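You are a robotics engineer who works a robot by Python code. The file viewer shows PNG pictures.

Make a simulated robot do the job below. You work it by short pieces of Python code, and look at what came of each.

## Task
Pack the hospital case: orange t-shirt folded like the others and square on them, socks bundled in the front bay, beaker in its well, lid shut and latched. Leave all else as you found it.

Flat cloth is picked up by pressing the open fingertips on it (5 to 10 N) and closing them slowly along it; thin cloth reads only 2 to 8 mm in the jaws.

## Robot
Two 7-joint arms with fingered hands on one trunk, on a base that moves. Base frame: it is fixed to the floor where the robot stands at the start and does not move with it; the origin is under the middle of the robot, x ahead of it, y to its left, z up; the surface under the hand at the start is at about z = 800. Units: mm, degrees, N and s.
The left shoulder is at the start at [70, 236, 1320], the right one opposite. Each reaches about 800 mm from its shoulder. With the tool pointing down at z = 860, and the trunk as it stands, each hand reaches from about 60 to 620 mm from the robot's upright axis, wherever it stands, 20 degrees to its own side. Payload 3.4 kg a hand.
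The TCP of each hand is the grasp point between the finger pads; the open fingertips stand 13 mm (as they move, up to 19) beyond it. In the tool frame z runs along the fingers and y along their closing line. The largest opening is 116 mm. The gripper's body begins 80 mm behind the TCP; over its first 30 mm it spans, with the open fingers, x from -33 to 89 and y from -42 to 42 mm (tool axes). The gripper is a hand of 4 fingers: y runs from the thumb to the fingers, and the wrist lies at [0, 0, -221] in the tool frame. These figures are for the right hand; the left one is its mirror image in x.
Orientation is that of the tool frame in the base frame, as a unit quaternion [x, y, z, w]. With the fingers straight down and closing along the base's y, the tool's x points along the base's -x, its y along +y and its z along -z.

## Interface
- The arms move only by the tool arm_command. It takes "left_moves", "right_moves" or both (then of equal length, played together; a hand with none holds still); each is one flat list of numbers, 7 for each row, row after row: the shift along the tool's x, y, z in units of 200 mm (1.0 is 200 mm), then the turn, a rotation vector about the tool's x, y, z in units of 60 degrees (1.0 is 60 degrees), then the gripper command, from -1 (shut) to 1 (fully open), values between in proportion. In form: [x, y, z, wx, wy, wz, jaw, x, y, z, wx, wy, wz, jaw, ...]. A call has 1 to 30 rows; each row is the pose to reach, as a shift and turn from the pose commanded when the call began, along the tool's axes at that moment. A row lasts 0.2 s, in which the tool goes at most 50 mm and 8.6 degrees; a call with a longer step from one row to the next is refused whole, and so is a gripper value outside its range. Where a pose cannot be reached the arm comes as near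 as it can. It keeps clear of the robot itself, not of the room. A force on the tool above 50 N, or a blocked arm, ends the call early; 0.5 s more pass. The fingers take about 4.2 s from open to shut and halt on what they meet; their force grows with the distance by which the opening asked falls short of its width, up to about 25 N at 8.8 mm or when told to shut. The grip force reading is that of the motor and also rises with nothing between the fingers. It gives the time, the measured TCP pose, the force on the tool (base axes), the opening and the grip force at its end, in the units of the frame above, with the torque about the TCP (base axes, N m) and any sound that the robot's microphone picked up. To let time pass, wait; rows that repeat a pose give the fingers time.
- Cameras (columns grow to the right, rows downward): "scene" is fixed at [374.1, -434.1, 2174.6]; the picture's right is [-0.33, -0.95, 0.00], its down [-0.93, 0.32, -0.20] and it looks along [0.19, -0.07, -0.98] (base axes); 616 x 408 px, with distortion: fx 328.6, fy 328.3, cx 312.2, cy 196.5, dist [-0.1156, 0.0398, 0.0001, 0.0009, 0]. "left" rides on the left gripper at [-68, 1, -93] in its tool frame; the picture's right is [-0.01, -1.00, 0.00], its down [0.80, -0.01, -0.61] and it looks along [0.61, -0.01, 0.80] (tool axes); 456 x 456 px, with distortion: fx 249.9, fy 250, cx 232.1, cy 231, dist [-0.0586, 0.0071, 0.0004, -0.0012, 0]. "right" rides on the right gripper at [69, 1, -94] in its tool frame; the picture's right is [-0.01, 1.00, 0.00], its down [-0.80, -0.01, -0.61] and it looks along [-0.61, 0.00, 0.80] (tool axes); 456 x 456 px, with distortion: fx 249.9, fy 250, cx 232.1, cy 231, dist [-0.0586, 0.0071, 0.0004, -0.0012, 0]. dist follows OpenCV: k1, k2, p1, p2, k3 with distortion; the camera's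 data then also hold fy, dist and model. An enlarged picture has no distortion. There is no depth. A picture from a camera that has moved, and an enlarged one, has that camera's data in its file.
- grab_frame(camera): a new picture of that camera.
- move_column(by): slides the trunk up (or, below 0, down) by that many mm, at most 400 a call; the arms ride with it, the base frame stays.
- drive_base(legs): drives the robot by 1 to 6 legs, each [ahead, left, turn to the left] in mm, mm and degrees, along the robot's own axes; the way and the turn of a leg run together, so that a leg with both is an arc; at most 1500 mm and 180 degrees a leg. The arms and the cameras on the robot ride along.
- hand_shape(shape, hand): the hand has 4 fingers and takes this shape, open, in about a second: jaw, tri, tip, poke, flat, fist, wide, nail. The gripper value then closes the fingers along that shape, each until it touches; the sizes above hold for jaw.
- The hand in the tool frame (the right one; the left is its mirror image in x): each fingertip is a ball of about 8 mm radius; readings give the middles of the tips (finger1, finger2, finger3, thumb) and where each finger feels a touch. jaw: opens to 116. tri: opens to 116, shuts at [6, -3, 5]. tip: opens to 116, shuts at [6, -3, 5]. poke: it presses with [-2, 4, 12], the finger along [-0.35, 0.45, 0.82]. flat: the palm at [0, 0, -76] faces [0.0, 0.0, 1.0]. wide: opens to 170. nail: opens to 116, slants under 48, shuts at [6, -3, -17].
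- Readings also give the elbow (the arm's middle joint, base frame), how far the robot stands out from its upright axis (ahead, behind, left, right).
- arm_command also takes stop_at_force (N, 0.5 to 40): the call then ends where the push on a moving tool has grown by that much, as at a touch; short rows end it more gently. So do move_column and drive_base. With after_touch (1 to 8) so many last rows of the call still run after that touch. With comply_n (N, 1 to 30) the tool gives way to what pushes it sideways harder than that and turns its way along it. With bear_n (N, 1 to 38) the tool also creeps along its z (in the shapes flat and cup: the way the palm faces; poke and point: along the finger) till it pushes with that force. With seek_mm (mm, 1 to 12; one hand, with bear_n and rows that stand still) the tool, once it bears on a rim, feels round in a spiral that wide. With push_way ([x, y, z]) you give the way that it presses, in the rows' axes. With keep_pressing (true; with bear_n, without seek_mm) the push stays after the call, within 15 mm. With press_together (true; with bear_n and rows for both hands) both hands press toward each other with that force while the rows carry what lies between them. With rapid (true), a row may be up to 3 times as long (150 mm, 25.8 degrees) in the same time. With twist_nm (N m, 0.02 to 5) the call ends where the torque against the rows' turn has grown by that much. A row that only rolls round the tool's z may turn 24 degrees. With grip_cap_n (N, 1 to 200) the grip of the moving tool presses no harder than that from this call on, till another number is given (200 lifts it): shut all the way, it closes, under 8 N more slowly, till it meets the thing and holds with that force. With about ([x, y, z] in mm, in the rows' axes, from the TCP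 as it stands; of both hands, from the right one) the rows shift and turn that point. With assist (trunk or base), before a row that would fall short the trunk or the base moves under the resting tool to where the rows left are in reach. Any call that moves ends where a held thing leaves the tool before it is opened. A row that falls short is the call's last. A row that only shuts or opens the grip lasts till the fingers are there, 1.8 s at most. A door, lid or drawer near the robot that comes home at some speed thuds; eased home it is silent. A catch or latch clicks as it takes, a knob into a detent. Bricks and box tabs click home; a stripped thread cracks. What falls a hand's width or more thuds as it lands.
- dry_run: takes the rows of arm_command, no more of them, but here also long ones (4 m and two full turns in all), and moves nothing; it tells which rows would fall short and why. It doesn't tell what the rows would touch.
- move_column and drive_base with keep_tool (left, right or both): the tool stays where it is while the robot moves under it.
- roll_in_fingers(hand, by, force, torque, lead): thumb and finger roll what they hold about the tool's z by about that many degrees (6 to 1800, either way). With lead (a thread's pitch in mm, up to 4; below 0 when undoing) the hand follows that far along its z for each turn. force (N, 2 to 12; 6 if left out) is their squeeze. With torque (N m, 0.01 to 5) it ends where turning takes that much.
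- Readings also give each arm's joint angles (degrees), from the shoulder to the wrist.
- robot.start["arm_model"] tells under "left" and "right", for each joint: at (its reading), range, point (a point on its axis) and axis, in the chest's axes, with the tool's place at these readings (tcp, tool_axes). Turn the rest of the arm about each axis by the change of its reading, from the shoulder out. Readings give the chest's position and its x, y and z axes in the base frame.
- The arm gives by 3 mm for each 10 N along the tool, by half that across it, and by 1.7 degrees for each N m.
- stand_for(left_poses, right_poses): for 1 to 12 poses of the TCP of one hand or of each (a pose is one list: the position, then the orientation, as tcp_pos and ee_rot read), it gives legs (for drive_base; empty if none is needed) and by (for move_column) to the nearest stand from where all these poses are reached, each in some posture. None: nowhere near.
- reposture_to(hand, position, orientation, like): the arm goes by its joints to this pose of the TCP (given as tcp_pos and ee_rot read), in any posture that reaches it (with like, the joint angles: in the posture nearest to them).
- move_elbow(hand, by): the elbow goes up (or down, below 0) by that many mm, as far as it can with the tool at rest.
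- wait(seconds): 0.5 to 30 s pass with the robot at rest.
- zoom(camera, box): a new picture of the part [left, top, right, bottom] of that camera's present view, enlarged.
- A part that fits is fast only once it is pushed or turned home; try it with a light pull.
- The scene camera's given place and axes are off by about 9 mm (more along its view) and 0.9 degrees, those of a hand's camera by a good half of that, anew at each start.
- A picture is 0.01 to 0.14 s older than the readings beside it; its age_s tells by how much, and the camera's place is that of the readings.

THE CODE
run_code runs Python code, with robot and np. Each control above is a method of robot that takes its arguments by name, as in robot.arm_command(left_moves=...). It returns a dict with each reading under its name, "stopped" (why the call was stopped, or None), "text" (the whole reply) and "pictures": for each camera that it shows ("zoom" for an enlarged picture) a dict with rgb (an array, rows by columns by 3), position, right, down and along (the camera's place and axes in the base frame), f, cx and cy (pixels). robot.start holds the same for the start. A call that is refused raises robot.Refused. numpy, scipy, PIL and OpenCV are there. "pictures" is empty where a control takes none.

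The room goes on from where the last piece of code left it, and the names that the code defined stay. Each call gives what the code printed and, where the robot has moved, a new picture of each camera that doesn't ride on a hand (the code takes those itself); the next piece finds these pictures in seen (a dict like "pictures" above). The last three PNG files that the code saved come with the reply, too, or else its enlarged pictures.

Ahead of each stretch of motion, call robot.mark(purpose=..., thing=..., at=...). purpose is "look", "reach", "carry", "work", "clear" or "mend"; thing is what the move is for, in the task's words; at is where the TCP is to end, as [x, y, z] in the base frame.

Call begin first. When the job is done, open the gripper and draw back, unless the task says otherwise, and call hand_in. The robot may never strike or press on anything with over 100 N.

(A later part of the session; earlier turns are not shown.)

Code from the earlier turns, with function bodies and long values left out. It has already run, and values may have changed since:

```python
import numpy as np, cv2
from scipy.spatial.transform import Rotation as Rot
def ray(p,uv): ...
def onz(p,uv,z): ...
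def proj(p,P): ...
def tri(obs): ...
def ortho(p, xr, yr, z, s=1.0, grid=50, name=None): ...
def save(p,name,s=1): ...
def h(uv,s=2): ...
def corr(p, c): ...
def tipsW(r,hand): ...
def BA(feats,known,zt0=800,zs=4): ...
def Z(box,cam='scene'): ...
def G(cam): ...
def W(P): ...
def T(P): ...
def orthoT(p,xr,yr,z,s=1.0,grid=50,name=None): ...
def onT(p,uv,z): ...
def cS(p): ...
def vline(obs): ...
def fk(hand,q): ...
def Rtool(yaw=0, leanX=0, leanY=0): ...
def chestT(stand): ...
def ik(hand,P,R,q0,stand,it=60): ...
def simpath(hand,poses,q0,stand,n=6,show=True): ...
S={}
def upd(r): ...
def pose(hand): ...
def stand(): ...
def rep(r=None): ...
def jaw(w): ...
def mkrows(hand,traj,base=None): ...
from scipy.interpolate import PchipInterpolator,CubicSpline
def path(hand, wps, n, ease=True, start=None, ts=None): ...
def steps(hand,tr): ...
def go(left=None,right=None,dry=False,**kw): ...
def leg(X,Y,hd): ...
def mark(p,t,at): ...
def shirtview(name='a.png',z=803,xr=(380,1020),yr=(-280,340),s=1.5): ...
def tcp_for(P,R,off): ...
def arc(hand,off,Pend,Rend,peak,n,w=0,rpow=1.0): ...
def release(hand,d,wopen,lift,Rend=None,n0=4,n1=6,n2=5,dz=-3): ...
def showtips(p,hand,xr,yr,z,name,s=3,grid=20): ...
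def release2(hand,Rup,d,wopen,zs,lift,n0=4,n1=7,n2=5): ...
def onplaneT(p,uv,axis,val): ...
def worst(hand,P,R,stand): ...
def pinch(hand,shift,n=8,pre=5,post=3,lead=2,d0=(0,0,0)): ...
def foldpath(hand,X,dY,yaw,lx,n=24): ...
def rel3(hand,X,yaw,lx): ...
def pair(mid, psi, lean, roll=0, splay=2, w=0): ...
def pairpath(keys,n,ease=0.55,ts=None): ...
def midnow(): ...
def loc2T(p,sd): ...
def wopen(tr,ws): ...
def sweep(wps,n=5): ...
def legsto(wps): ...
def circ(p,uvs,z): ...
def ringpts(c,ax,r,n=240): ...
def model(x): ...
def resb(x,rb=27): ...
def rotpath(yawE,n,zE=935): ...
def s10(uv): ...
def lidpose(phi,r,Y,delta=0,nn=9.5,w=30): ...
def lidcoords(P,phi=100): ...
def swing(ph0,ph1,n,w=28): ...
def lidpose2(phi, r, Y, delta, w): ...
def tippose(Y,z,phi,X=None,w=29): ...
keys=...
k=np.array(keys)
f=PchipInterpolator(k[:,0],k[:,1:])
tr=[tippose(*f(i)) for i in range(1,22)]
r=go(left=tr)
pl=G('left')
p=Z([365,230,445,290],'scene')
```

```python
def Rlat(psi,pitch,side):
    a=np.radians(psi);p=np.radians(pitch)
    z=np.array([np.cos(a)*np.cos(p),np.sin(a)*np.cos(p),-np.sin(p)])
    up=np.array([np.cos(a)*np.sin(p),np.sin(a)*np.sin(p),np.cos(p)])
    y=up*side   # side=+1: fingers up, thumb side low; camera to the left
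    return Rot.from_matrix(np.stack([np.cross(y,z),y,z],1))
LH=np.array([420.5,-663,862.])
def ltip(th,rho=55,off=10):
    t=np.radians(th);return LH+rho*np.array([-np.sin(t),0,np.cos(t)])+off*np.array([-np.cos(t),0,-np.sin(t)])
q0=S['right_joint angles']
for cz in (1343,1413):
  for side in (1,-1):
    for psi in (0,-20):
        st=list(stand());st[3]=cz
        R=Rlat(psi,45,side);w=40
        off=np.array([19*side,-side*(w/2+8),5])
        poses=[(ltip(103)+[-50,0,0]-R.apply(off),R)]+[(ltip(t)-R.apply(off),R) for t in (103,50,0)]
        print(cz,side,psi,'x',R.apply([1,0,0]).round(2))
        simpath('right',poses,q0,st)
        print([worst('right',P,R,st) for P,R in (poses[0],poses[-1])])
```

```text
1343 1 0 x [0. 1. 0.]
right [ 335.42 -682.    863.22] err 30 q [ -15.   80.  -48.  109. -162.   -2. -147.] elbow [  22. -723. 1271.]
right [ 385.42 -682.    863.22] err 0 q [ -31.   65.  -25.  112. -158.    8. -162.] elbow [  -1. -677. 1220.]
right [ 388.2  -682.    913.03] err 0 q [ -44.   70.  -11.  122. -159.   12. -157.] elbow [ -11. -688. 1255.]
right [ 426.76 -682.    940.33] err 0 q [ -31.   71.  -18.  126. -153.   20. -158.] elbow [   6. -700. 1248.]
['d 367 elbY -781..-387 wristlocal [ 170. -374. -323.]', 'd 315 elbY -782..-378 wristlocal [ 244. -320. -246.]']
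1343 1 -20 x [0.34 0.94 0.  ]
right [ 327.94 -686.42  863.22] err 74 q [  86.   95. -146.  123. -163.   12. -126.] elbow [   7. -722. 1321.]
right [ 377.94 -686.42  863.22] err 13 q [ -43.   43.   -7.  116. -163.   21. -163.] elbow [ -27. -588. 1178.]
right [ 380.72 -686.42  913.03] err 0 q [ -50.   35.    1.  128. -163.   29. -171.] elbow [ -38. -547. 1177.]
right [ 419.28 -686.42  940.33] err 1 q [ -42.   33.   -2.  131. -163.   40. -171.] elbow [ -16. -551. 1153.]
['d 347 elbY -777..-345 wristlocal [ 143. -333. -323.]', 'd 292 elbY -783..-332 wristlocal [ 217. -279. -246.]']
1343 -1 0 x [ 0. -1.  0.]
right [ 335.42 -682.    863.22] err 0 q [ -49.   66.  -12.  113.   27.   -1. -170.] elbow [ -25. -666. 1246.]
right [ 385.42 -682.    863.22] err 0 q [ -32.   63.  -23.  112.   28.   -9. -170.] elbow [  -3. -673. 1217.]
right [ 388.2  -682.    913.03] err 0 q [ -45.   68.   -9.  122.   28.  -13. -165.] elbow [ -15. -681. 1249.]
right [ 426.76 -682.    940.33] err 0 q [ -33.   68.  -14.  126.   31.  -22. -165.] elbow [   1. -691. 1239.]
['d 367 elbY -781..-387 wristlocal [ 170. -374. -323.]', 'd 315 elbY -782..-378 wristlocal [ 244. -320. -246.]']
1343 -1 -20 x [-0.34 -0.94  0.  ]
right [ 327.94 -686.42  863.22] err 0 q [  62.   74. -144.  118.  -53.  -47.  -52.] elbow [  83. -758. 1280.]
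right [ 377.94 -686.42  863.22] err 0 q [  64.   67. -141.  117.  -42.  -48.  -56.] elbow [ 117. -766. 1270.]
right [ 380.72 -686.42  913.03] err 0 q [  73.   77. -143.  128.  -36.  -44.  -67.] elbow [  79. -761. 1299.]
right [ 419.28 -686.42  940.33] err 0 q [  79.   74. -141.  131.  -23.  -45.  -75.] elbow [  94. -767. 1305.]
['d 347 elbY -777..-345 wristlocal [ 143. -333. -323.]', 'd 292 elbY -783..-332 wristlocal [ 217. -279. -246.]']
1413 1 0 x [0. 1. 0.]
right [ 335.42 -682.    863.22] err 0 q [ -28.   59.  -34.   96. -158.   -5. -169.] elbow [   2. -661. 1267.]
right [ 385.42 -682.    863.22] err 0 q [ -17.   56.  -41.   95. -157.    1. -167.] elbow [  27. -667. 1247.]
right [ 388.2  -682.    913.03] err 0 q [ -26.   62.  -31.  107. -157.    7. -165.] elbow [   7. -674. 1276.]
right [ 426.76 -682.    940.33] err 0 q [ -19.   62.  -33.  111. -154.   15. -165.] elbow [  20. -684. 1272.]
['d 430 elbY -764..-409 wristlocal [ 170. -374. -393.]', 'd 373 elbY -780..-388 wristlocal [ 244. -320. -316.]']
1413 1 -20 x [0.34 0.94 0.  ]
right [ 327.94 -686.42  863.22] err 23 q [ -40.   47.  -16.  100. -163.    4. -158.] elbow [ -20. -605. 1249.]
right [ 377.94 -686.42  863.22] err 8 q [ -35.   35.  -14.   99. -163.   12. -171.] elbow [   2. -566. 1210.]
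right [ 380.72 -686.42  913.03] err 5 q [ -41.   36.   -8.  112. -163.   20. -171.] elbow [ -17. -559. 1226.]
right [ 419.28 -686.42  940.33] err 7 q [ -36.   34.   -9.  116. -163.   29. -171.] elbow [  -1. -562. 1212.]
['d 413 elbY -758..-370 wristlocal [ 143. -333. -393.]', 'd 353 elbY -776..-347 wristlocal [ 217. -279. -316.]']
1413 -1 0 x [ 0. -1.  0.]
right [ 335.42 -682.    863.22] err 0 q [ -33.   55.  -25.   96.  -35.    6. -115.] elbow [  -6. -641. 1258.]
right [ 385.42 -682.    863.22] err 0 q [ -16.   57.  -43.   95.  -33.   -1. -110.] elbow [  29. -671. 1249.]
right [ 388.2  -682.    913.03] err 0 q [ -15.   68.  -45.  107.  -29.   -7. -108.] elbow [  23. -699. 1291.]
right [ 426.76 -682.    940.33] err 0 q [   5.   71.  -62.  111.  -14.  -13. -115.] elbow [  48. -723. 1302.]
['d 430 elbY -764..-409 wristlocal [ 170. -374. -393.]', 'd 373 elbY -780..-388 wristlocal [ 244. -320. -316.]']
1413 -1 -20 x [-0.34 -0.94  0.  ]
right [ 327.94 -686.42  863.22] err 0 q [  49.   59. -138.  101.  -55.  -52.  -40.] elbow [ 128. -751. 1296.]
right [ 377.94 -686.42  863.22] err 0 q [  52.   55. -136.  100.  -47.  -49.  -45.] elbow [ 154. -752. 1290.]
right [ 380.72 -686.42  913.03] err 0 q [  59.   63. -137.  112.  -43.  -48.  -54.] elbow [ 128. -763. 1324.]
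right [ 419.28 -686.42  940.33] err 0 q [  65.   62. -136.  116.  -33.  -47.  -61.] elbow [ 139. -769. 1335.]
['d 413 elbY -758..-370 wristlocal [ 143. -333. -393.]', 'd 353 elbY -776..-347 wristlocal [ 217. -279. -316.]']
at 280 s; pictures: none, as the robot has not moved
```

```python
for up in (120,170):
  for side,psi,pitch in ((1,0,45),(1,12,45),(1,20,45),(-1,-10,45)):
    R=Rlat(psi,pitch,side);w=40
    off=np.array([19,-side*(w/2+8),5]);dz=np.array([0,0,-up])
    P1=ltip(103)+[-45,0,-3]-R.apply(off)+dz
    tr=path('right',[(P1,R,w)],20)+[(ltip(t)-R.apply(off)+dz,R,w) for t in (103,80,60,40,20,0)]
    print('==',up,side,psi,P1.round()); r=go(right=tr,dry=True)
    st=list(stand());st[3]+=up
    simpath('right',[(P1-dz,R),(tr[-6][0]-dz,R),(tr[-1][0]-dz,R)],q0,st,n=12)
```

```text
== 120 1 0 [ 340. -682.  740.]
[('right', (np.float64(45.1), np.float64(5.5)))]
right hand would fall short: row 13, 14, 15, 16, 17, 18, 19, 20, 21, 22, 23, 24, 25, 26 (row 13: joint 3, 5 at its end (1 is at the shoulder); short by 15.0 mm and 4.0 degrees; another posture of the arm reaches the last pose; with assist the robot looks for a place from which the rows are in reach)
right [ 340.42 -682.    860.22] err 0 q [ -40.   64.  -21.  108. -161.    0. -163.] elbow [ -15. -666. 1247.]
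right [ 385.42 -682.    863.22] err 0 q [ -27.   62.  -30.  107. -160.    7. -163.] elbow [   6. -675. 1228.]
right [ 426.76 -682.    940.33] err 0 q [ -26.   69.  -24.  122. -155.   19. -158.] elbow [  10. -698. 1256.]
== 120 1 12 [ 344. -678.  740.]
[('right', (np.float64(45.1), np.float64(6.2)))]
right hand would fall short: row 14, 15, 16, 17, 18, 19, 20, 21, 22, 23, 24, 25, 26 (row 14: joint 3, 5 at its end (1 is at the shoulder); short by 14.0 mm and 4.0 degrees; another posture of the arm reaches the last pose; with assist the robot looks for a place from which the rows are in reach)
right [ 344.02 -678.2   860.22] err 0 q [ -11.   76.  -54.  104. -154.   -8. -166.] elbow [  24. -717. 1272.]
right [ 389.02 -678.2   863.22] err 0 q [   6.   73.  -67.  104. -158.   -3. -159.] elbow [  46. -725. 1258.]
right [ 430.36 -678.2   940.33] err 0 q [  31.   80.  -84.  118. -147.    6. -160.] elbow [  54. -746. 1302.]
== 120 1 20 [ 346. -675.  740.]
[('right', (np.float64(45.1), np.float64(6.7)))]
right hand would fall short: row 15, 16, 17, 18, 19, 20, 21, 22 (row 15: joint 3, 5 at its end (1 is at the shoulder); short by 14.0 mm and 4.0 degrees; another posture of the arm reaches the last pose; with assist the robot looks for a place from which the rows are in reach)
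right [ 345.94 -675.29  860.22] err 0 q [  19.   77.  -86.  101. -162.  -13. -158.] elbow [  48. -737. 1282.]
right [ 390.94 -675.29  863.22] err 0 q [  34.   73.  -98.  101. -162.   -9. -154.] elbow [  75. -747. 1273.]
right [ 432.28 -675.29  940.33] err 0 q [  80.   76. -135.  114. -162.   -2. -142.] elbow [  91. -767. 1329.]
== 120 -1 -10 [ 343. -647.  740.]
[('right', (np.float64(45.1), np.float64(10.6)))]
right hand would fall short: row 14, 15, 16, 17, 18, 19, 20, 21, 22, 23, 24, 25, 26 (row 14: joint 3 at its end (1 is at the shoulder); short by 17.0 mm and 8.0 degrees; another posture of the arm reaches the last pose; with assist the robot looks for a place from which the rows are in reach)
right [ 343.47 -647.11  860.22] err 0 q [  55.   67. -139.  114.  -57.  -45.  -54.] elbow [ 104. -758. 1275.]
right [ 388.47 -647.11  863.22] err 0 q [  58.   62. -137.  113.  -47.  -44.  -59.] elbow [ 130. -762. 1269.]
right [ 429.82 -647.11  940.33] err 0 q [  73.   69. -138.  128.  -29.  -42.  -76.] elbow [ 116. -770. 1309.]
== 170 1 0 [ 340. -682.  690.]
[('right', (np.float64(45.1), np.float64(5.5)))]
right hand would fall short: row 12, 13, 14, 15, 16, 17, 18, 19, 20, 21, 22, 23, 24, 25, 26 (row 12: joint 3, 5 at its end (1 is at the shoulder); short by 20.0 mm and 4.0 degrees; another posture of the arm reaches the last pose; with assist the robot looks for a place from which the rows are in reach)
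right [ 340.42 -682.    860.22] err 0 q [ -27.   58.  -34.   95. -162.   -5. -164.] elbow [   5. -660. 1262.]
right [ 385.42 -682.    863.22] err 0 q [ -17.   56.  -41.   95. -162.    1. -163.] elbow [  26. -667. 1247.]
right [ 426.76 -682.    940.33] err 0 q [ -17.   63.  -35.  112. -159.   14. -159.] elbow [  23. -689. 1275.]
== 170 1 12 [ 344. -678.  690.]
[('right', (np.float64(45.1), np.float64(6.2)))]
right hand would fall short: row 12, 13, 14, 15, 16, 17, 18, 19, 20, 21, 22, 23, 24, 25, 26 (row 12: joint 3, 5 at its end (1 is at the shoulder); short by 5.0 mm and 1.0 degrees; another posture of the arm reaches the last pose; with assist the robot looks for a place from which the rows are in reach)
right [ 344.02 -678.2   860.22] err 0 q [  -4.   67.  -62.   91. -161.  -12. -162.] elbow [  39. -706. 1281.]
right [ 389.02 -678.2   863.22] err 0 q [   7.   64.  -70.   91. -162.   -7. -158.] elbow [  63. -714. 1271.]
right [ 430.36 -678.2   940.33] err 0 q [  23.   73.  -80.  107. -158.    3. -153.] elbow [  67. -740. 1316.]
== 170 1 20 [ 346. -675.  690.]
[('right', (np.float64(45.1), np.float64(6.7)))]
right hand would fall short: row 13, 14, 15, 16, 17, 18, 19, 20, 21, 22, 23, 24 (row 13: joint 3, 5 at its end (1 is at the shoulder); short by 15.0 mm and 4.0 degrees; another posture of the arm reaches the last pose; with assist the robot looks for a place from which the rows are in reach)
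right [ 345.94 -675.29  860.22] err 0 q [  16.   68.  -85.   88. -162.  -17. -160.] elbow [  65. -727. 1291.]
right [ 390.94 -675.29  863.22] err 0 q [  26.   64.  -92.   88. -162.  -13. -156.] elbow [  91. -734. 1283.]
right [ 432.28 -675.29  940.33] err 0 q [  53.   71. -111.  104. -162.   -4. -147.] elbow [  98. -760. 1336.]
== 170 -1 -10 [ 343. -647.  690.]
[('right', (np.float64(45.1), np.float64(10.6)))]
right hand would fall short: row 13, 14, 15, 16, 17, 18, 19, 20, 21, 22, 23, 24, 25, 26 (row 13: joint 3 at its end (1 is at the shoulder); short by 18.0 mm and 8.0 degrees; another posture of the arm reaches the last pose; with assist the robot looks for a place from which the rows are in reach)
right [ 343.47 -647.11  860.22] err 0 q [  45.   59. -133.  101.  -60.  -46.  -47.] elbow [ 125. -746. 1287.]
right [ 388.47 -647.11  863.22] err 0 q [  48.   55. -131.  101.  -52.  -44.  -52.] elbow [ 147. -748. 1282.]
right [ 429.82 -647.11  940.33] err 0 q [  61.   62. -132.  117.  -36.  -42.  -69.] elbow [ 137. -766. 1326.]
at 280 s; pictures: scene
```

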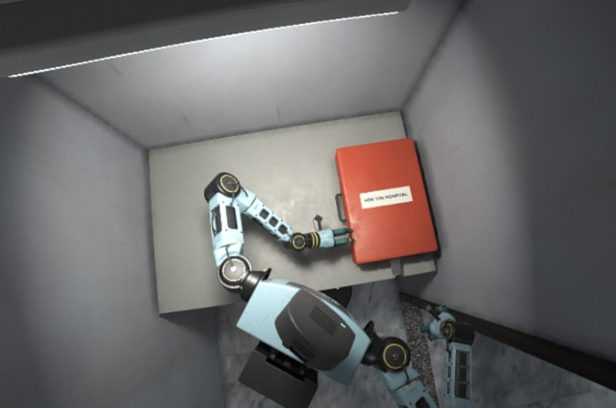

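```python
def Rl(psi,pitch): return Rlat(-90+psi,pitch,-1)
def lpose(tip,R,w): return (np.array(tip,float)-R.apply([-19,w/2+8,5]),R,w)
print(Rl(0,28).as_matrix().round(2), pose('left')[1].as_matrix().round(2))
def handpts(w):
    pts=[]
    for sx in(-19,19):
        for sy in(-1,1):
            for (y,z,r_) in ((w/2+8,5,8),((w/2+8+48)/2,-12,10),(52,-36,13),(40,-70,14)): pts.append((sx,sy*y,z,r_))
    for x in(-20,20):
        for y in(-29,29):
            for z in(-90,-120): pts.append((x,y,z,13))
    pts+=[(-75,0,-98,25),(55,0,-135,25),(0,0,-170,42),(0,0,-221,50)]
    return np.array(pts,float)
def clear(tr,boxes={'case':((425,-826,801),(892,-505,917)),'table':((343,-841,700),(1080,318,801.5)),'handle':((605,-505,842),(725,-478,858))}):
    out={}
    for k,(lo,hi) in boxes.items():
        best=(1e9,)
        for i,(P,R,w) in enumerate(tr):
            hp=handpts(w);Q=R.apply(hp[:,:3])+P
            d=np.linalg.norm(np.maximum(np.maximum(np.array(lo)-Q,Q-np.array(hi)),0),axis=1)-hp[:,3]
            if d.min()<best[0]: best=(round(float(d.min()),1),i,hp[d.argmin()].tolist())
        out[k]=best
    print(out)
for psi,pitch in ((15,35),(25,35),(30,40)):
    R=Rl(psi,pitch);w=40
    hz=np.array([np.sin(np.radians(psi)),-np.cos(np.radians(psi)),0])
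    t0=ltip(103,55,13)+[0,3,0]
    pre=lpose(t0-hz*50,R,w)
    P,R0=pose('left')
    tr=path('left',[(P+[-35,14,8],R0,31),(np.array([385,-492,905.]),Rl(psi*.6,33),36),pre],14)
    tr2=[lpose(t0-hz*d,R,w) for d in (25,0)]+[lpose(ltip(t)+[0,3,0],R,w) for t in (103,80,60,40,20,0)]
    print('==',psi,pitch,pre[0].round()); go(left=tr+tr2,dry=True); clear(tr); clear(tr2)
```

```text
[[-1.   -0.    0.  ]
 [-0.    0.47 -0.88]
 [-0.   -0.88 -0.47]] [[-1.   -0.03 -0.02]
 [ 0.    0.47 -0.88]
 [ 0.03 -0.88 -0.47]]
== 15 35 [ 342. -628.  863.]
[('left', (np.float64(34.2), np.float64(3.0)))]
left hand would fall short: row 16, 17, 18 (row 16: the arm would meet the robot's body; short by 15.0 mm and 0.0 degrees; another posture of the arm reaches the last pose; with assist the robot looks for a place from which the rows are in reach)
{'case': (5.3, 11, [-75.0, 0.0, -98.0, 25.0]), 'table': (26.3, 13, [-19.0, 52.0, -36.0, 13.0]), 'handle': (67.6, 0, [-19.0, 35.38169200134073, -12.0, 10.0])}
{'case': (-6.1, 1, [-75.0, 0.0, -98.0, 25.0]), 'table': (26.3, 0, [-19.0, 52.0, -36.0, 13.0]), 'handle': (194.9, 0, [-75.0, 0.0, -98.0, 25.0])}
== 25 35 [ 337. -634.  863.]
[('left', (np.float64(34.5), np.float64(4.6)))]
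left hand would fall short: row 13, 14, 15, 16, 17, 18, 19, 20, 21, 22 (row 13: the arm would meet the robot's body; short by 17.0 mm and 1.0 degrees; another posture of the arm reaches the last pose; with assist the robot looks for a place from which the rows are in reach)
{'case': (8.6, 5, [-19.0, -25.27990955800872, 5.0, 8.0]), 'table': (27.1, 13, [-19.0, 38.0, -12.0, 10.0]), 'handle': (67.8, 0, [-19.0, 35.38448874043132, -12.0, 10.0])}
{'case': (6.5, 7, [-19.0, 28.0, 5.0, 8.0]), 'table': (26.3, 1, [-19.0, 52.0, -36.0, 13.0]), 'handle': (207.4, 1, [-75.0, 0.0, -98.0, 25.0])}
== 30 40 [ 335. -638.  862.]
[('left', (np.float64(34.7), np.float64(5.3)))]
left hand would fall short: row 11, 12, 13, 14, 15, 16, 17, 18, 19, 20, 21, 22 (row 11: the arm would meet the robot's body; short by 7.0 mm and 0.0 degrees; the last pose is in reach with the trunk moved by -50.0 mm; with assist the robot looks for a place from which the rows are in reach)
{'case': (8.3, 5, [-19.0, -25.323035455859973, 5.0, 8.0]), 'table': (27.5, 13, [-19.0, 28.0, 5.0, 8.0]), 'handle': (68.0, 0, [-19.0, 35.38670986163012, -12.0, 10.0])}
{'case': (6.5, 7, [-19.0, 28.0, 5.0, 8.0]), 'table': (27.5, 1, [-19.0, 28.0, 5.0, 8.0]), 'handle': (213.9, 1, [-75.0, 0.0, -98.0, 25.0])}
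at 280 s; pictures: scene
```

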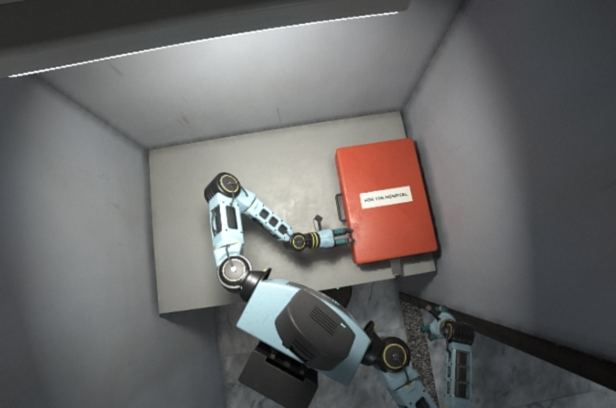

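```python
for sh in ((-150,15),(-190,10)):
  d=np.array([sh[0],sh[1],0.])
  for psi,pitch in ((25,35),(32,35)):
    R=Rl(psi,pitch);w=40
    hz=np.array([np.sin(np.radians(psi)),-np.cos(np.radians(psi)),0])
    t0=ltip(103,55,13)+[0,3,0]
    pre=lpose(t0-hz*50,R,w)
    P,R0=pose('left')
    tr=path('left',[pre],10,start=(P+d,R0))
    tr2=[lpose(t0-hz*dd,R,w) for dd in (25,0)]+[lpose(ltip(t)+[0,3,0],R,w) for t in (103,80,60,40,20,0)]
    print('==',sh,psi,pitch,pre[0].round()); go(left=[(P_-d,R_,w_) for P_,R_,w_ in tr+tr2],dry=True); clear(tr); clear(tr2)
```

```text
== (-150, 15) 25 35 [ 337. -634.  863.]
[('left', (np.float64(26.5), np.float64(3.9)))]
every row is in reach
{'case': (12.4, 6, [-75.0, 0.0, -98.0, 25.0]), 'table': (27.1, 9, [-19.0, 38.0, -12.0, 10.0]), 'handle': (174.8, 1, [-75.0, 0.0, -98.0, 25.0])}
{'case': (6.5, 7, [-19.0, 28.0, 5.0, 8.0]), 'table': (26.3, 1, [-19.0, 52.0, -36.0, 13.0]), 'handle': (207.4, 1, [-75.0, 0.0, -98.0, 25.0])}
== (-150, 15) 32 35 [ 334. -638.  863.]
[('left', (np.float64(27.2), np.float64(5.0)))]
every row is in reach
{'case': (21.5, 5, [-75.0, 0.0, -98.0, 25.0]), 'table': (27.5, 9, [-19.0, 28.0, 5.0, 8.0]), 'handle': (176.1, 0, [-75.0, 0.0, -98.0, 25.0])}
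{'case': (6.5, 7, [-19.0, 28.0, 5.0, 8.0]), 'table': (26.3, 1, [-19.0, 52.0, -36.0, 13.0]), 'handle': (215.8, 7, [-75.0, 0.0, -98.0, 25.0])}
== (-190, 10) 25 35 [ 337. -634.  863.]
[('left', (np.float64(25.0), np.float64(3.9)))]
every row is in reach
{'case': (20.4, 6, [-75.0, 0.0, -98.0, 25.0]), 'table': (27.1, 9, [-19.0, 38.0, -12.0, 10.0]), 'handle': (199.6, 3, [-75.0, 0.0, -98.0, 25.0])}
{'case': (6.5, 7, [-19.0, 28.0, 5.0, 8.0]), 'table': (26.3, 1, [-19.0, 52.0, -36.0, 13.0]), 'handle': (207.4, 1, [-75.0, 0.0, -98.0, 25.0])}
== (-190, 10) 32 35 [ 334. -638.  863.]
[('left', (np.float64(25.5), np.float64(5.0)))]
every row is in reach
{'case': (31.3, 5, [-75.0, 0.0, -98.0, 25.0]), 'table': (27.5, 9, [-19.0, 28.0, 5.0, 8.0]), 'handle': (203.1, 2, [-75.0, 0.0, -98.0, 25.0])}
{'case': (6.5, 7, [-19.0, 28.0, 5.0, 8.0]), 'table': (26.3, 1, [-19.0, 52.0, -36.0, 13.0]), 'handle': (215.8, 7, [-75.0, 0.0, -98.0, 25.0])}
at 280 s; pictures: scene
```

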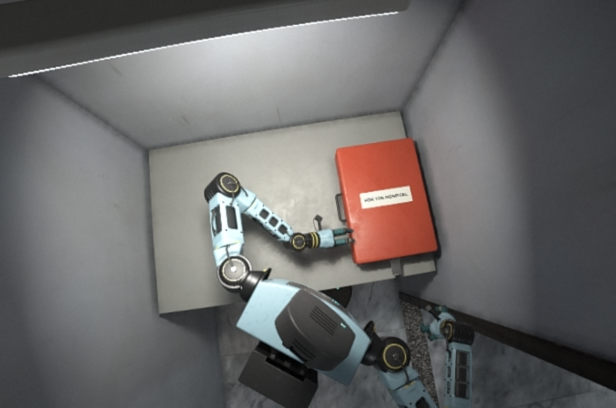

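```python
p=G('scene'); orthoT(p,(-900,500),(-1300,500),0,0.5,100,'a.png'); save(p,'b.png',2)
```

```text
at 280 s; pictures: a.png, b.png
```

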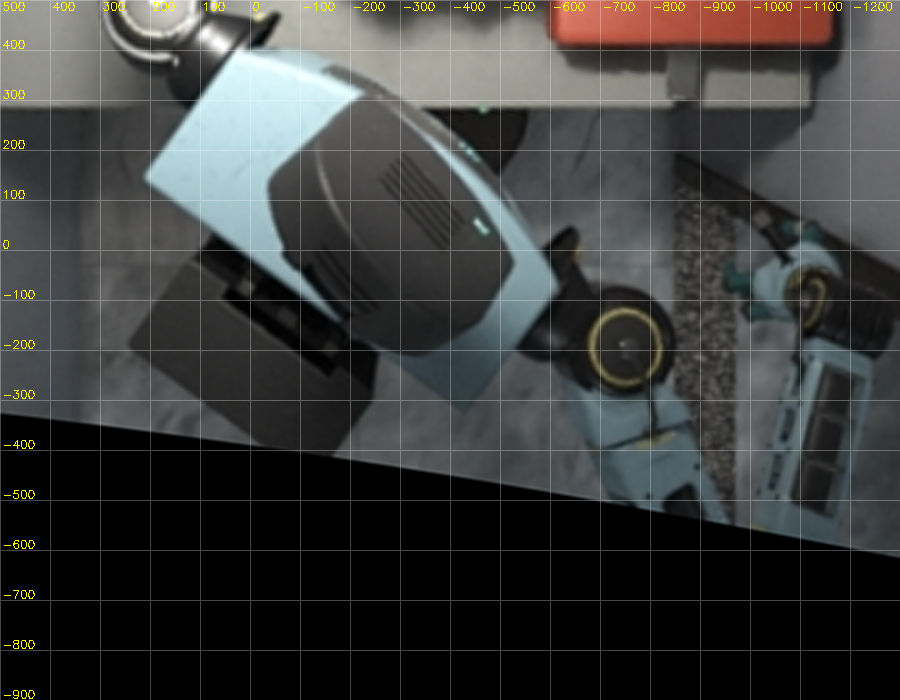

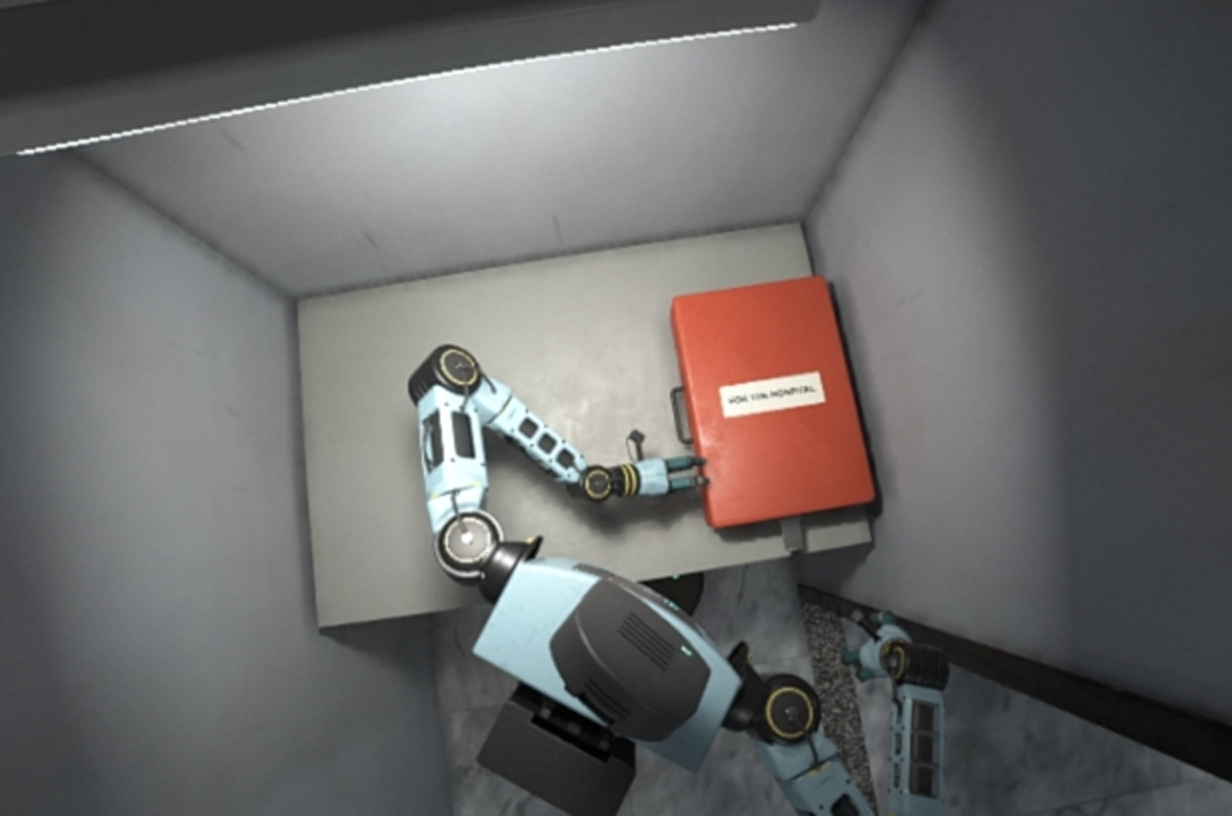

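```python
psi,pitch,w=30,35,40
RL=Rl(psi,pitch)
hz=np.array([np.sin(np.radians(psi)),-np.cos(np.radians(psi)),0])
t0=ltip(103,55,13)+[0,3,0]
pre=lpose(t0-hz*45,RL,w)
mark('reach','latch',pre[0])
st=stand()
r=upd(robot.drive_base(legs=[leg(st[0]-170,st[1]+20,st[2])])); rep(r)
tr=path('left',[pre],9)
clear(tr); r=go(left=tr,dry=True)
if 'every row' in r['text'] and abs(pose('left')[0][0]-362)<20:
    r=go(left=tr)
pl=G('left'); save(pl,'b.png',2)
p=Z([345,220,445,295],'scene'); save(p,'a.png',1)
```

```text
stopped: None | []
left [ 363.2 -470.6  920.7] z [-0.02 -0.88 -0.47] y [-0.03  0.47 -0.88] w 28.0 gf 0.0 F [ 2.9  0.9 -0.7] elb [ 551.  -77. 1169.] q [  74.   46. -128.  133.  -30.  -41.  -82.]
right [  11.  -723.8  950.1] z [-0. -0. -1.] y [ 0.55 -0.84  0.  ] w 66.1 gf 0.1 F [0.1 0.1 0. ] elb [-244. -590. 1271.] q [  77.  129. -100.  143. -101.   72. -145.]
stand [  90.4 -257.8  -36.  1242.4] t 281.8
{'case': (21.1, 5, [-75.0, 0.0, -98.0, 25.0]), 'table': (27.4, 8, [-19.0, 38.0, -12.0, 10.0]), 'handle': (189.9, 2, [-75.0, 0.0, -98.0, 25.0])}
[('left', (np.float64(31.1), np.float64(5.3)))]
every row is in reach
stopped: None | ["left joints allow a turn about the tool's z of: [120.0, -180.0]"]
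left [ 338.7 -641.4  862. ] z [ 0.41 -0.71 -0.57] y [-0.29  0.5  -0.82] w 37.8 gf 0.0 F [ 0.9  2.2 -1.7] elb [ 446. -271. 1086.] q [  57.   -2. -109.   89.   -2.  -72.  -84.]
right [  12.2 -724.2  950. ] z [-0. -0. -1.] y [ 0.55 -0.84  0.  ] w 66.1 gf 0.2 F [-0.1  0.2  0. ] elb [-244. -590. 1271.] q [  77.  129.  -99.  143. -101.   72. -145.]
stand [  91.4 -259.2  -36.  1242.4] t 284.9
at 285 s; pictures: scene, b.png, a.png
```

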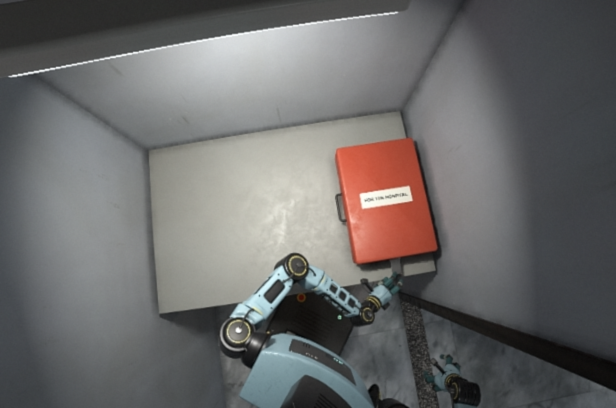

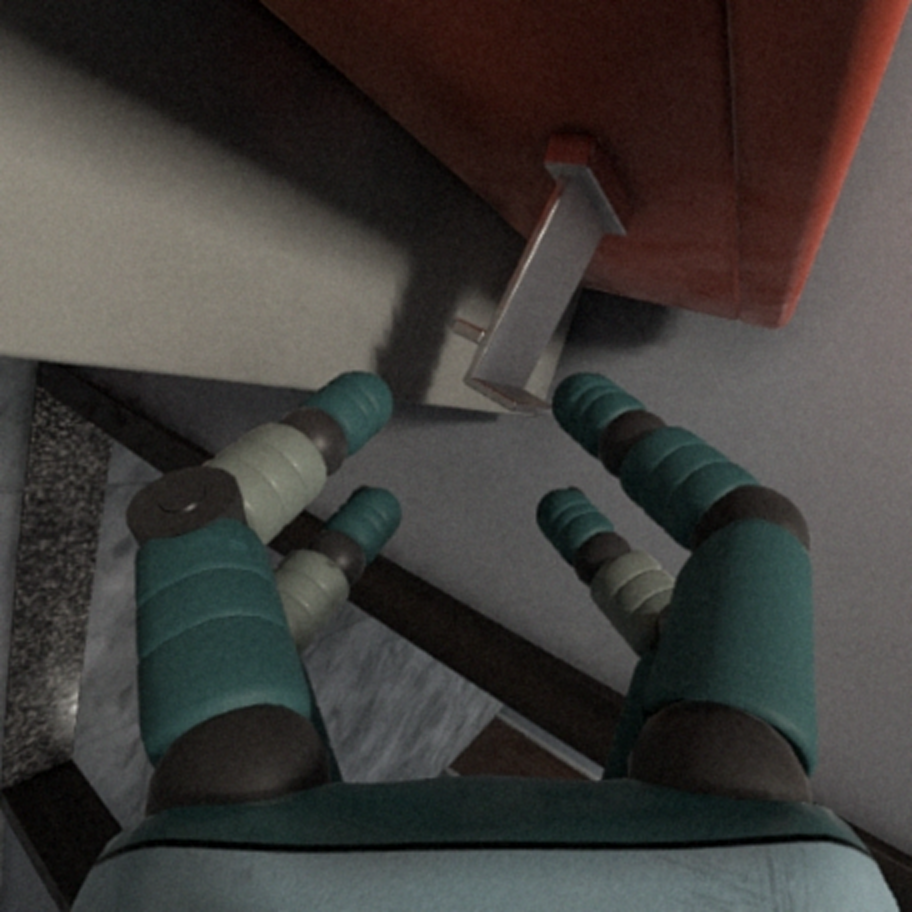

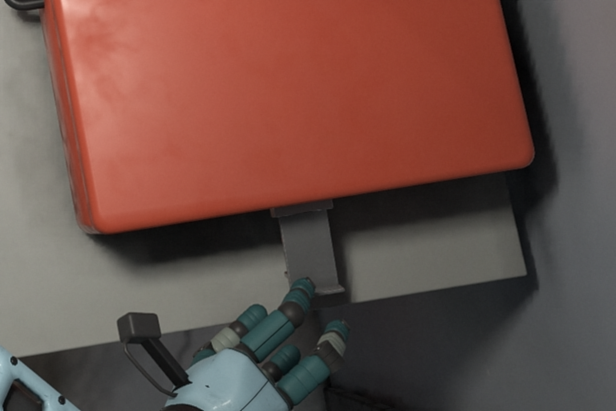

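```python
pz=Z([190,50,350,220],'left'); save(pz,'a.png',2)
for nm,uv in dict(hinge=(566,176),end=(468,378),tabtip=(455,324),tabroot=(484,338),hook=(518,404),blk1=(548,142),blk2=(592,142),blk3=(547,163),blk4=(587,165)).items():
    print(nm,np.round(onplaneT(pl,h(uv),1,-645 if not nm.startswith('blk') else -641),1))
for nm,uv in dict(seam=(731,100),seam2=(737,300),lidtop=(858,60)).items():
    print(nm,np.round(onplaneT(pl,h(uv),0,425),1))
print(T(tipsW(S,'left')).round(1))
```

```text
hinge [ 415.9 -645.   861. ]
end [ 363.1 -645.   851.5]
tabtip [ 375.5 -645.   842.9]
tabroot [ 374.1 -645.   852.6]
hook [ 361.  -645.   867.5]
blk1 [ 421.5 -641.   855.8]
blk2 [ 422.3 -641.   866.6]
blk3 [ 416.7 -641.   857.2]
blk4 [ 417.2 -641.   867.2]
seam [ 425.  -627.2  896. ]
seam2 [ 425.  -769.3  895.2]
lidtop [ 425.  -615.6  913.7]
[[ 349.7 -621.8  836.9]
 [ 316.4 -640.   836.4]
 [ 331.1 -666.8  880.9]
 [ 365.1 -649.6  882.3]]
at 285 s; pictures: a.png
```

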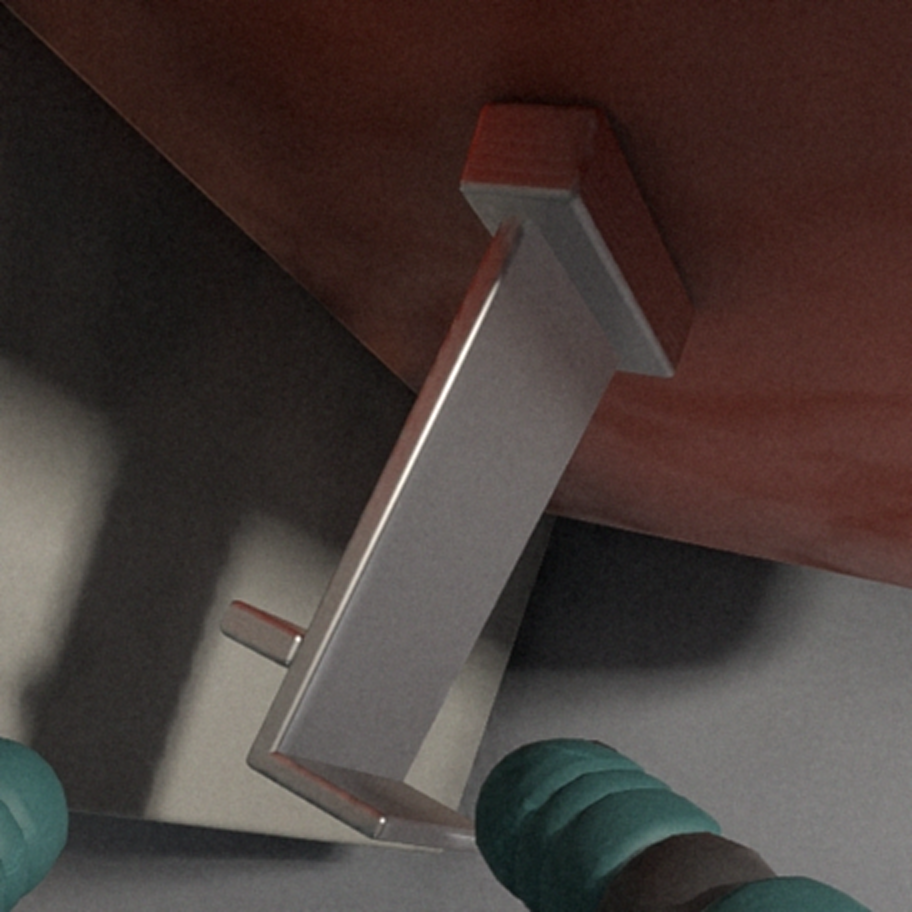

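```python
LH=np.array([420.,-660,861.5]);w=40
e0=ltip(100,57,15)
tips=[e0-hz*33,e0-hz*18,e0-hz*5,ltip(100,56,12.5)]+[ltip(t,55.3,10) for t in (95,86,76,65,54,43,33,25,20,18)]
tr=[lpose(t,RL,w) for t in tips]
clear(tr); r=go(left=tr,dry=True)
mark('work','latch',tr[-1][0])
r=go(left=tr); print(S.get('left_touch'))
pl=G('left'); save(pl,'b.png',2)
p=Z([365,230,445,290],'scene'); save(p,'a.png',1)
```

```text
{'case': (18.9, 3, [-75.0, 0.0, -98.0, 25.0]), 'table': (26.3, 2, [-19.0, 52.0, -36.0, 13.0]), 'handle': (217.2, 3, [-75.0, 0.0, -98.0, 25.0])}
[('left', (np.float64(15.0), np.float64(0.1)))]
every row is in reach
stopped: None | ["left joints allow a turn about the tool's z of: [120.0, -140.0]", 'heard: click']
left [ 383.1 -679.8  937. ] z [ 0.41 -0.71 -0.57] y [-0.29  0.49 -0.82] w 37.8 gf 0.1 F [ 0.4  2.1 -2.3] elb [ 471. -280. 1127.] q [  66.   -0. -101.   91.    9.  -69.  -92.]
right [  12.3 -724.2  950. ] z [-0. -0. -1.] y [ 0.55 -0.84  0.  ] w 66.1 gf 0.1 F [-0.   0.1 -0.1] elb [-244. -590. 1272.] q [  77.  129. -100.  143. -101.   72. -145.]
stand [  91.6 -259.3  -36.  1243.1] t 288.2
[[-18.8, 20.8, -8.8], [18.9, 20.7, -8.3], None, None]
at 288 s; pictures: scene, b.png, a.png
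```

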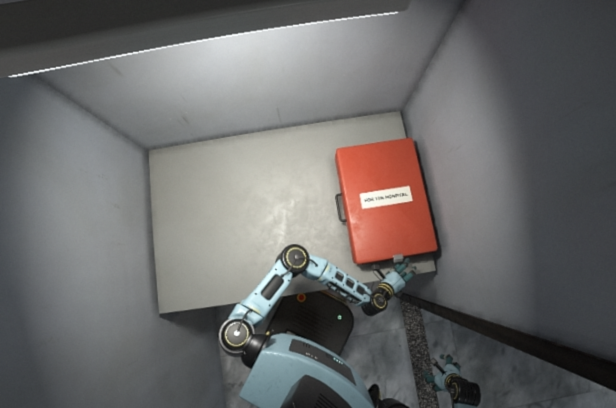

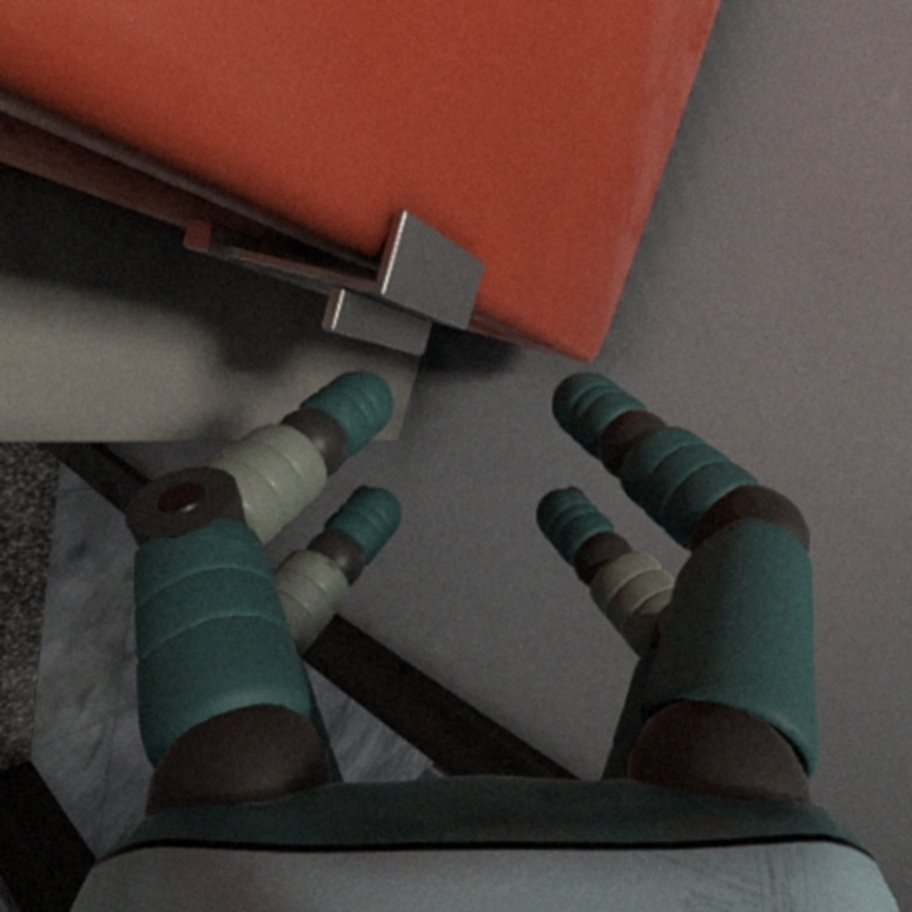

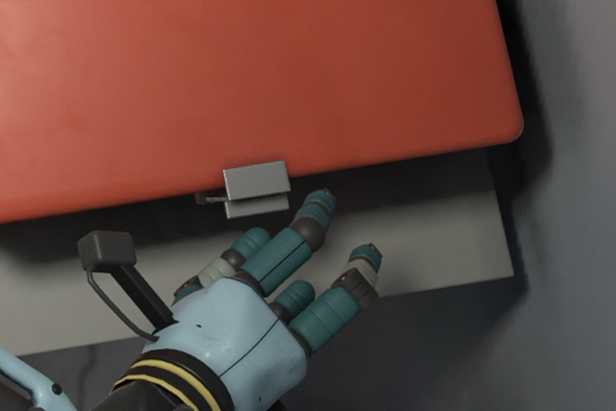

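```python
pz=Z([70,70,270,220],'left'); save(pz,'a.png',2)
for nm,uv in dict(top_out=(380,293),hooktip=(404,211),tabtip=(327,329),tabroot=(341,290),blk_a=(188,224),blk_b=(186,247),blk_c=(206,250)).items():
    print(nm,np.round(onplaneT(pl,h(uv),1,-645 if not nm.startswith('blk') else -641),1))
orthoT(p,(380,470),(-720,-610),919,7,10,'b.png')
```

```text
top_out [ 419.4 -645.   923.6]
hooktip [ 435.3 -645.   924. ]
tabtip [ 409.6 -645.   912.3]
tabroot [ 418.  -645.   913.4]
blk_a [ 423.3 -641.   861.7]
blk_b [ 417.8 -641.   862.8]
blk_c [ 418.4 -641.   871.3]
at 288 s; pictures: a.png, b.png
```

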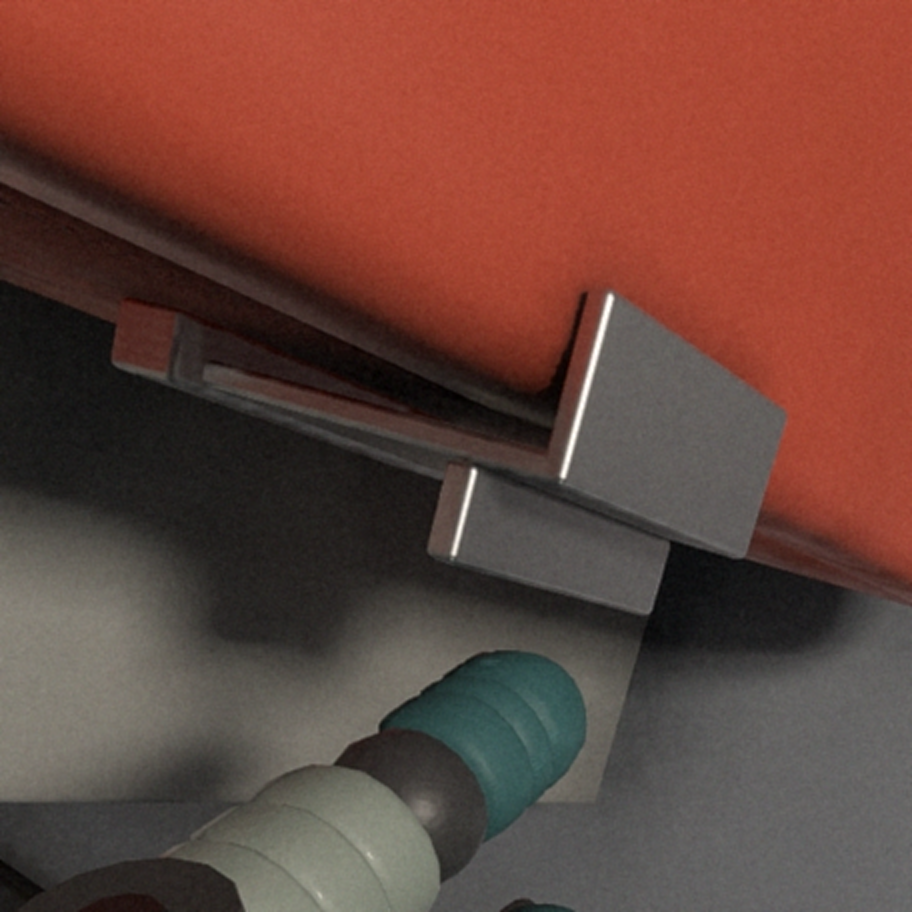

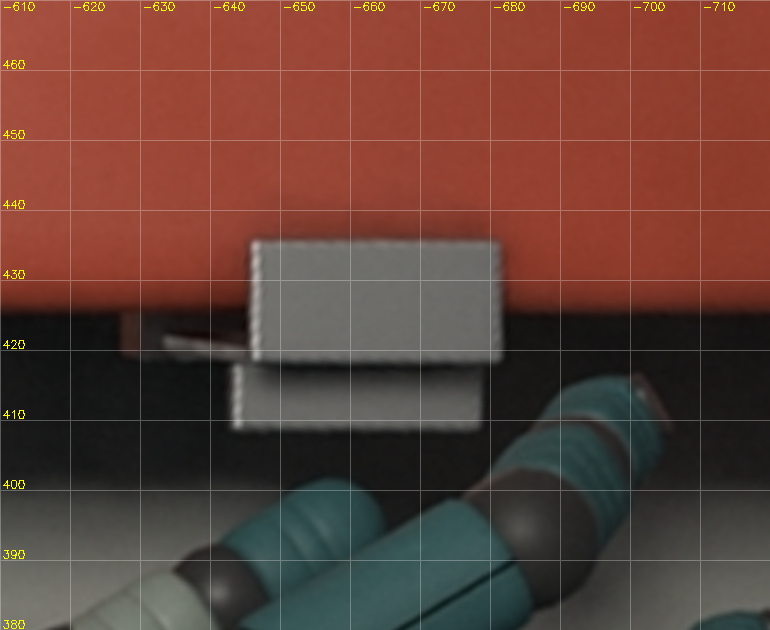

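```python
P,R=pose('left');Pr,Rr=pose('right')
end=np.array([345,-540,1010.])
tl=path('left',[(P+[-22,45,28],R,62),(end,Rl(12,45),116)],10)
trr=[(Pr,Rr,66+50*(i+1)/10) for i in range(10)]
clear(tl); r=go(left=tl,right=trr,dry=True)
if 'every row' in r['text']:
    mark('clear','latch',end)
    r=go(left=tl,right=trr)
p=Z([320,125,460,295],'scene'); save(p,'a.png',1)
pl=G('left'); save(pl,'b.png',2)
```

```text
{'case': (28.0, 0, [-19.0, 29.654608538102806, 5.0, 8.0]), 'table': (104.7, 0, [-19.0, 29.654608538102806, 5.0, 8.0]), 'handle': (226.8, 0, [-75.0, 0.0, -98.0, 25.0])}
[('left', (np.float64(24.6), np.float64(4.6))), ('right', (0, 0))]
every row is in reach
stopped: None | ["left joints allow a turn about the tool's z of: [140.0, -240.0]", "right joints allow a turn about the tool's z of: [320.0, -20.0]"]
left [ 344.8 -540.2 1010.4] z [ 0.15 -0.69 -0.71] y [-0.15  0.7  -0.7 ] w 115.9 gf 0.0 F [ 1.4  0.6 -0.7] elb [ 544. -188. 1179.] q [  76.   24.  -96.  132.   30.  -74. -107.]
right [  12.3 -724.2  950. ] z [-0. -0. -1.] y [ 0.55 -0.84  0.  ] w 115.9 gf 0.0 F [-0.1 -0.1  0.1] elb [-244. -590. 1272.] q [  77.  129. -100.  143. -101.   72. -145.]
stand [  91.9 -258.6  -36.  1243.1] t 290.8
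at 291 s; pictures: scene, a.png, b.png
```

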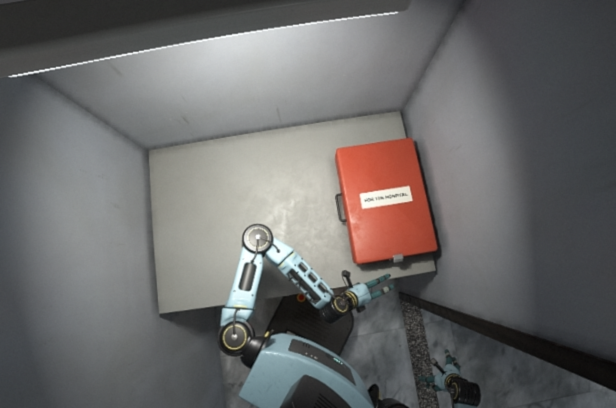

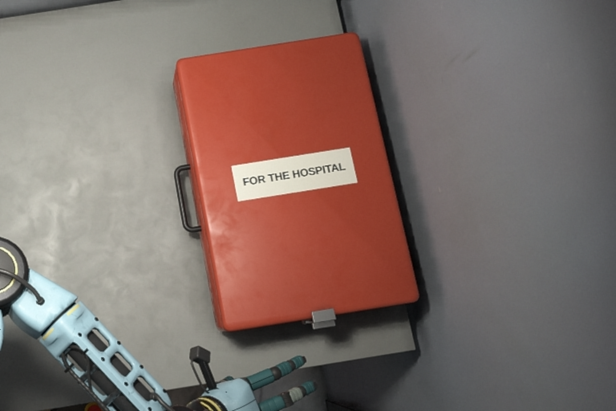

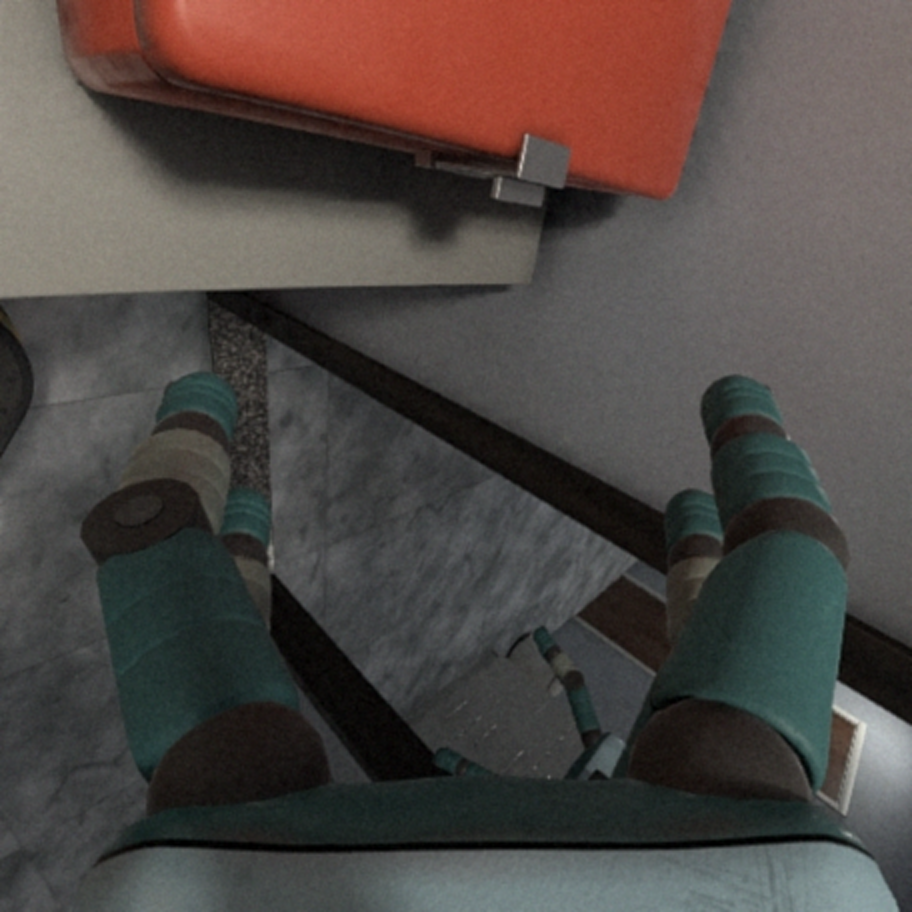

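Request:
hand_in()

```text
Handed in.
```

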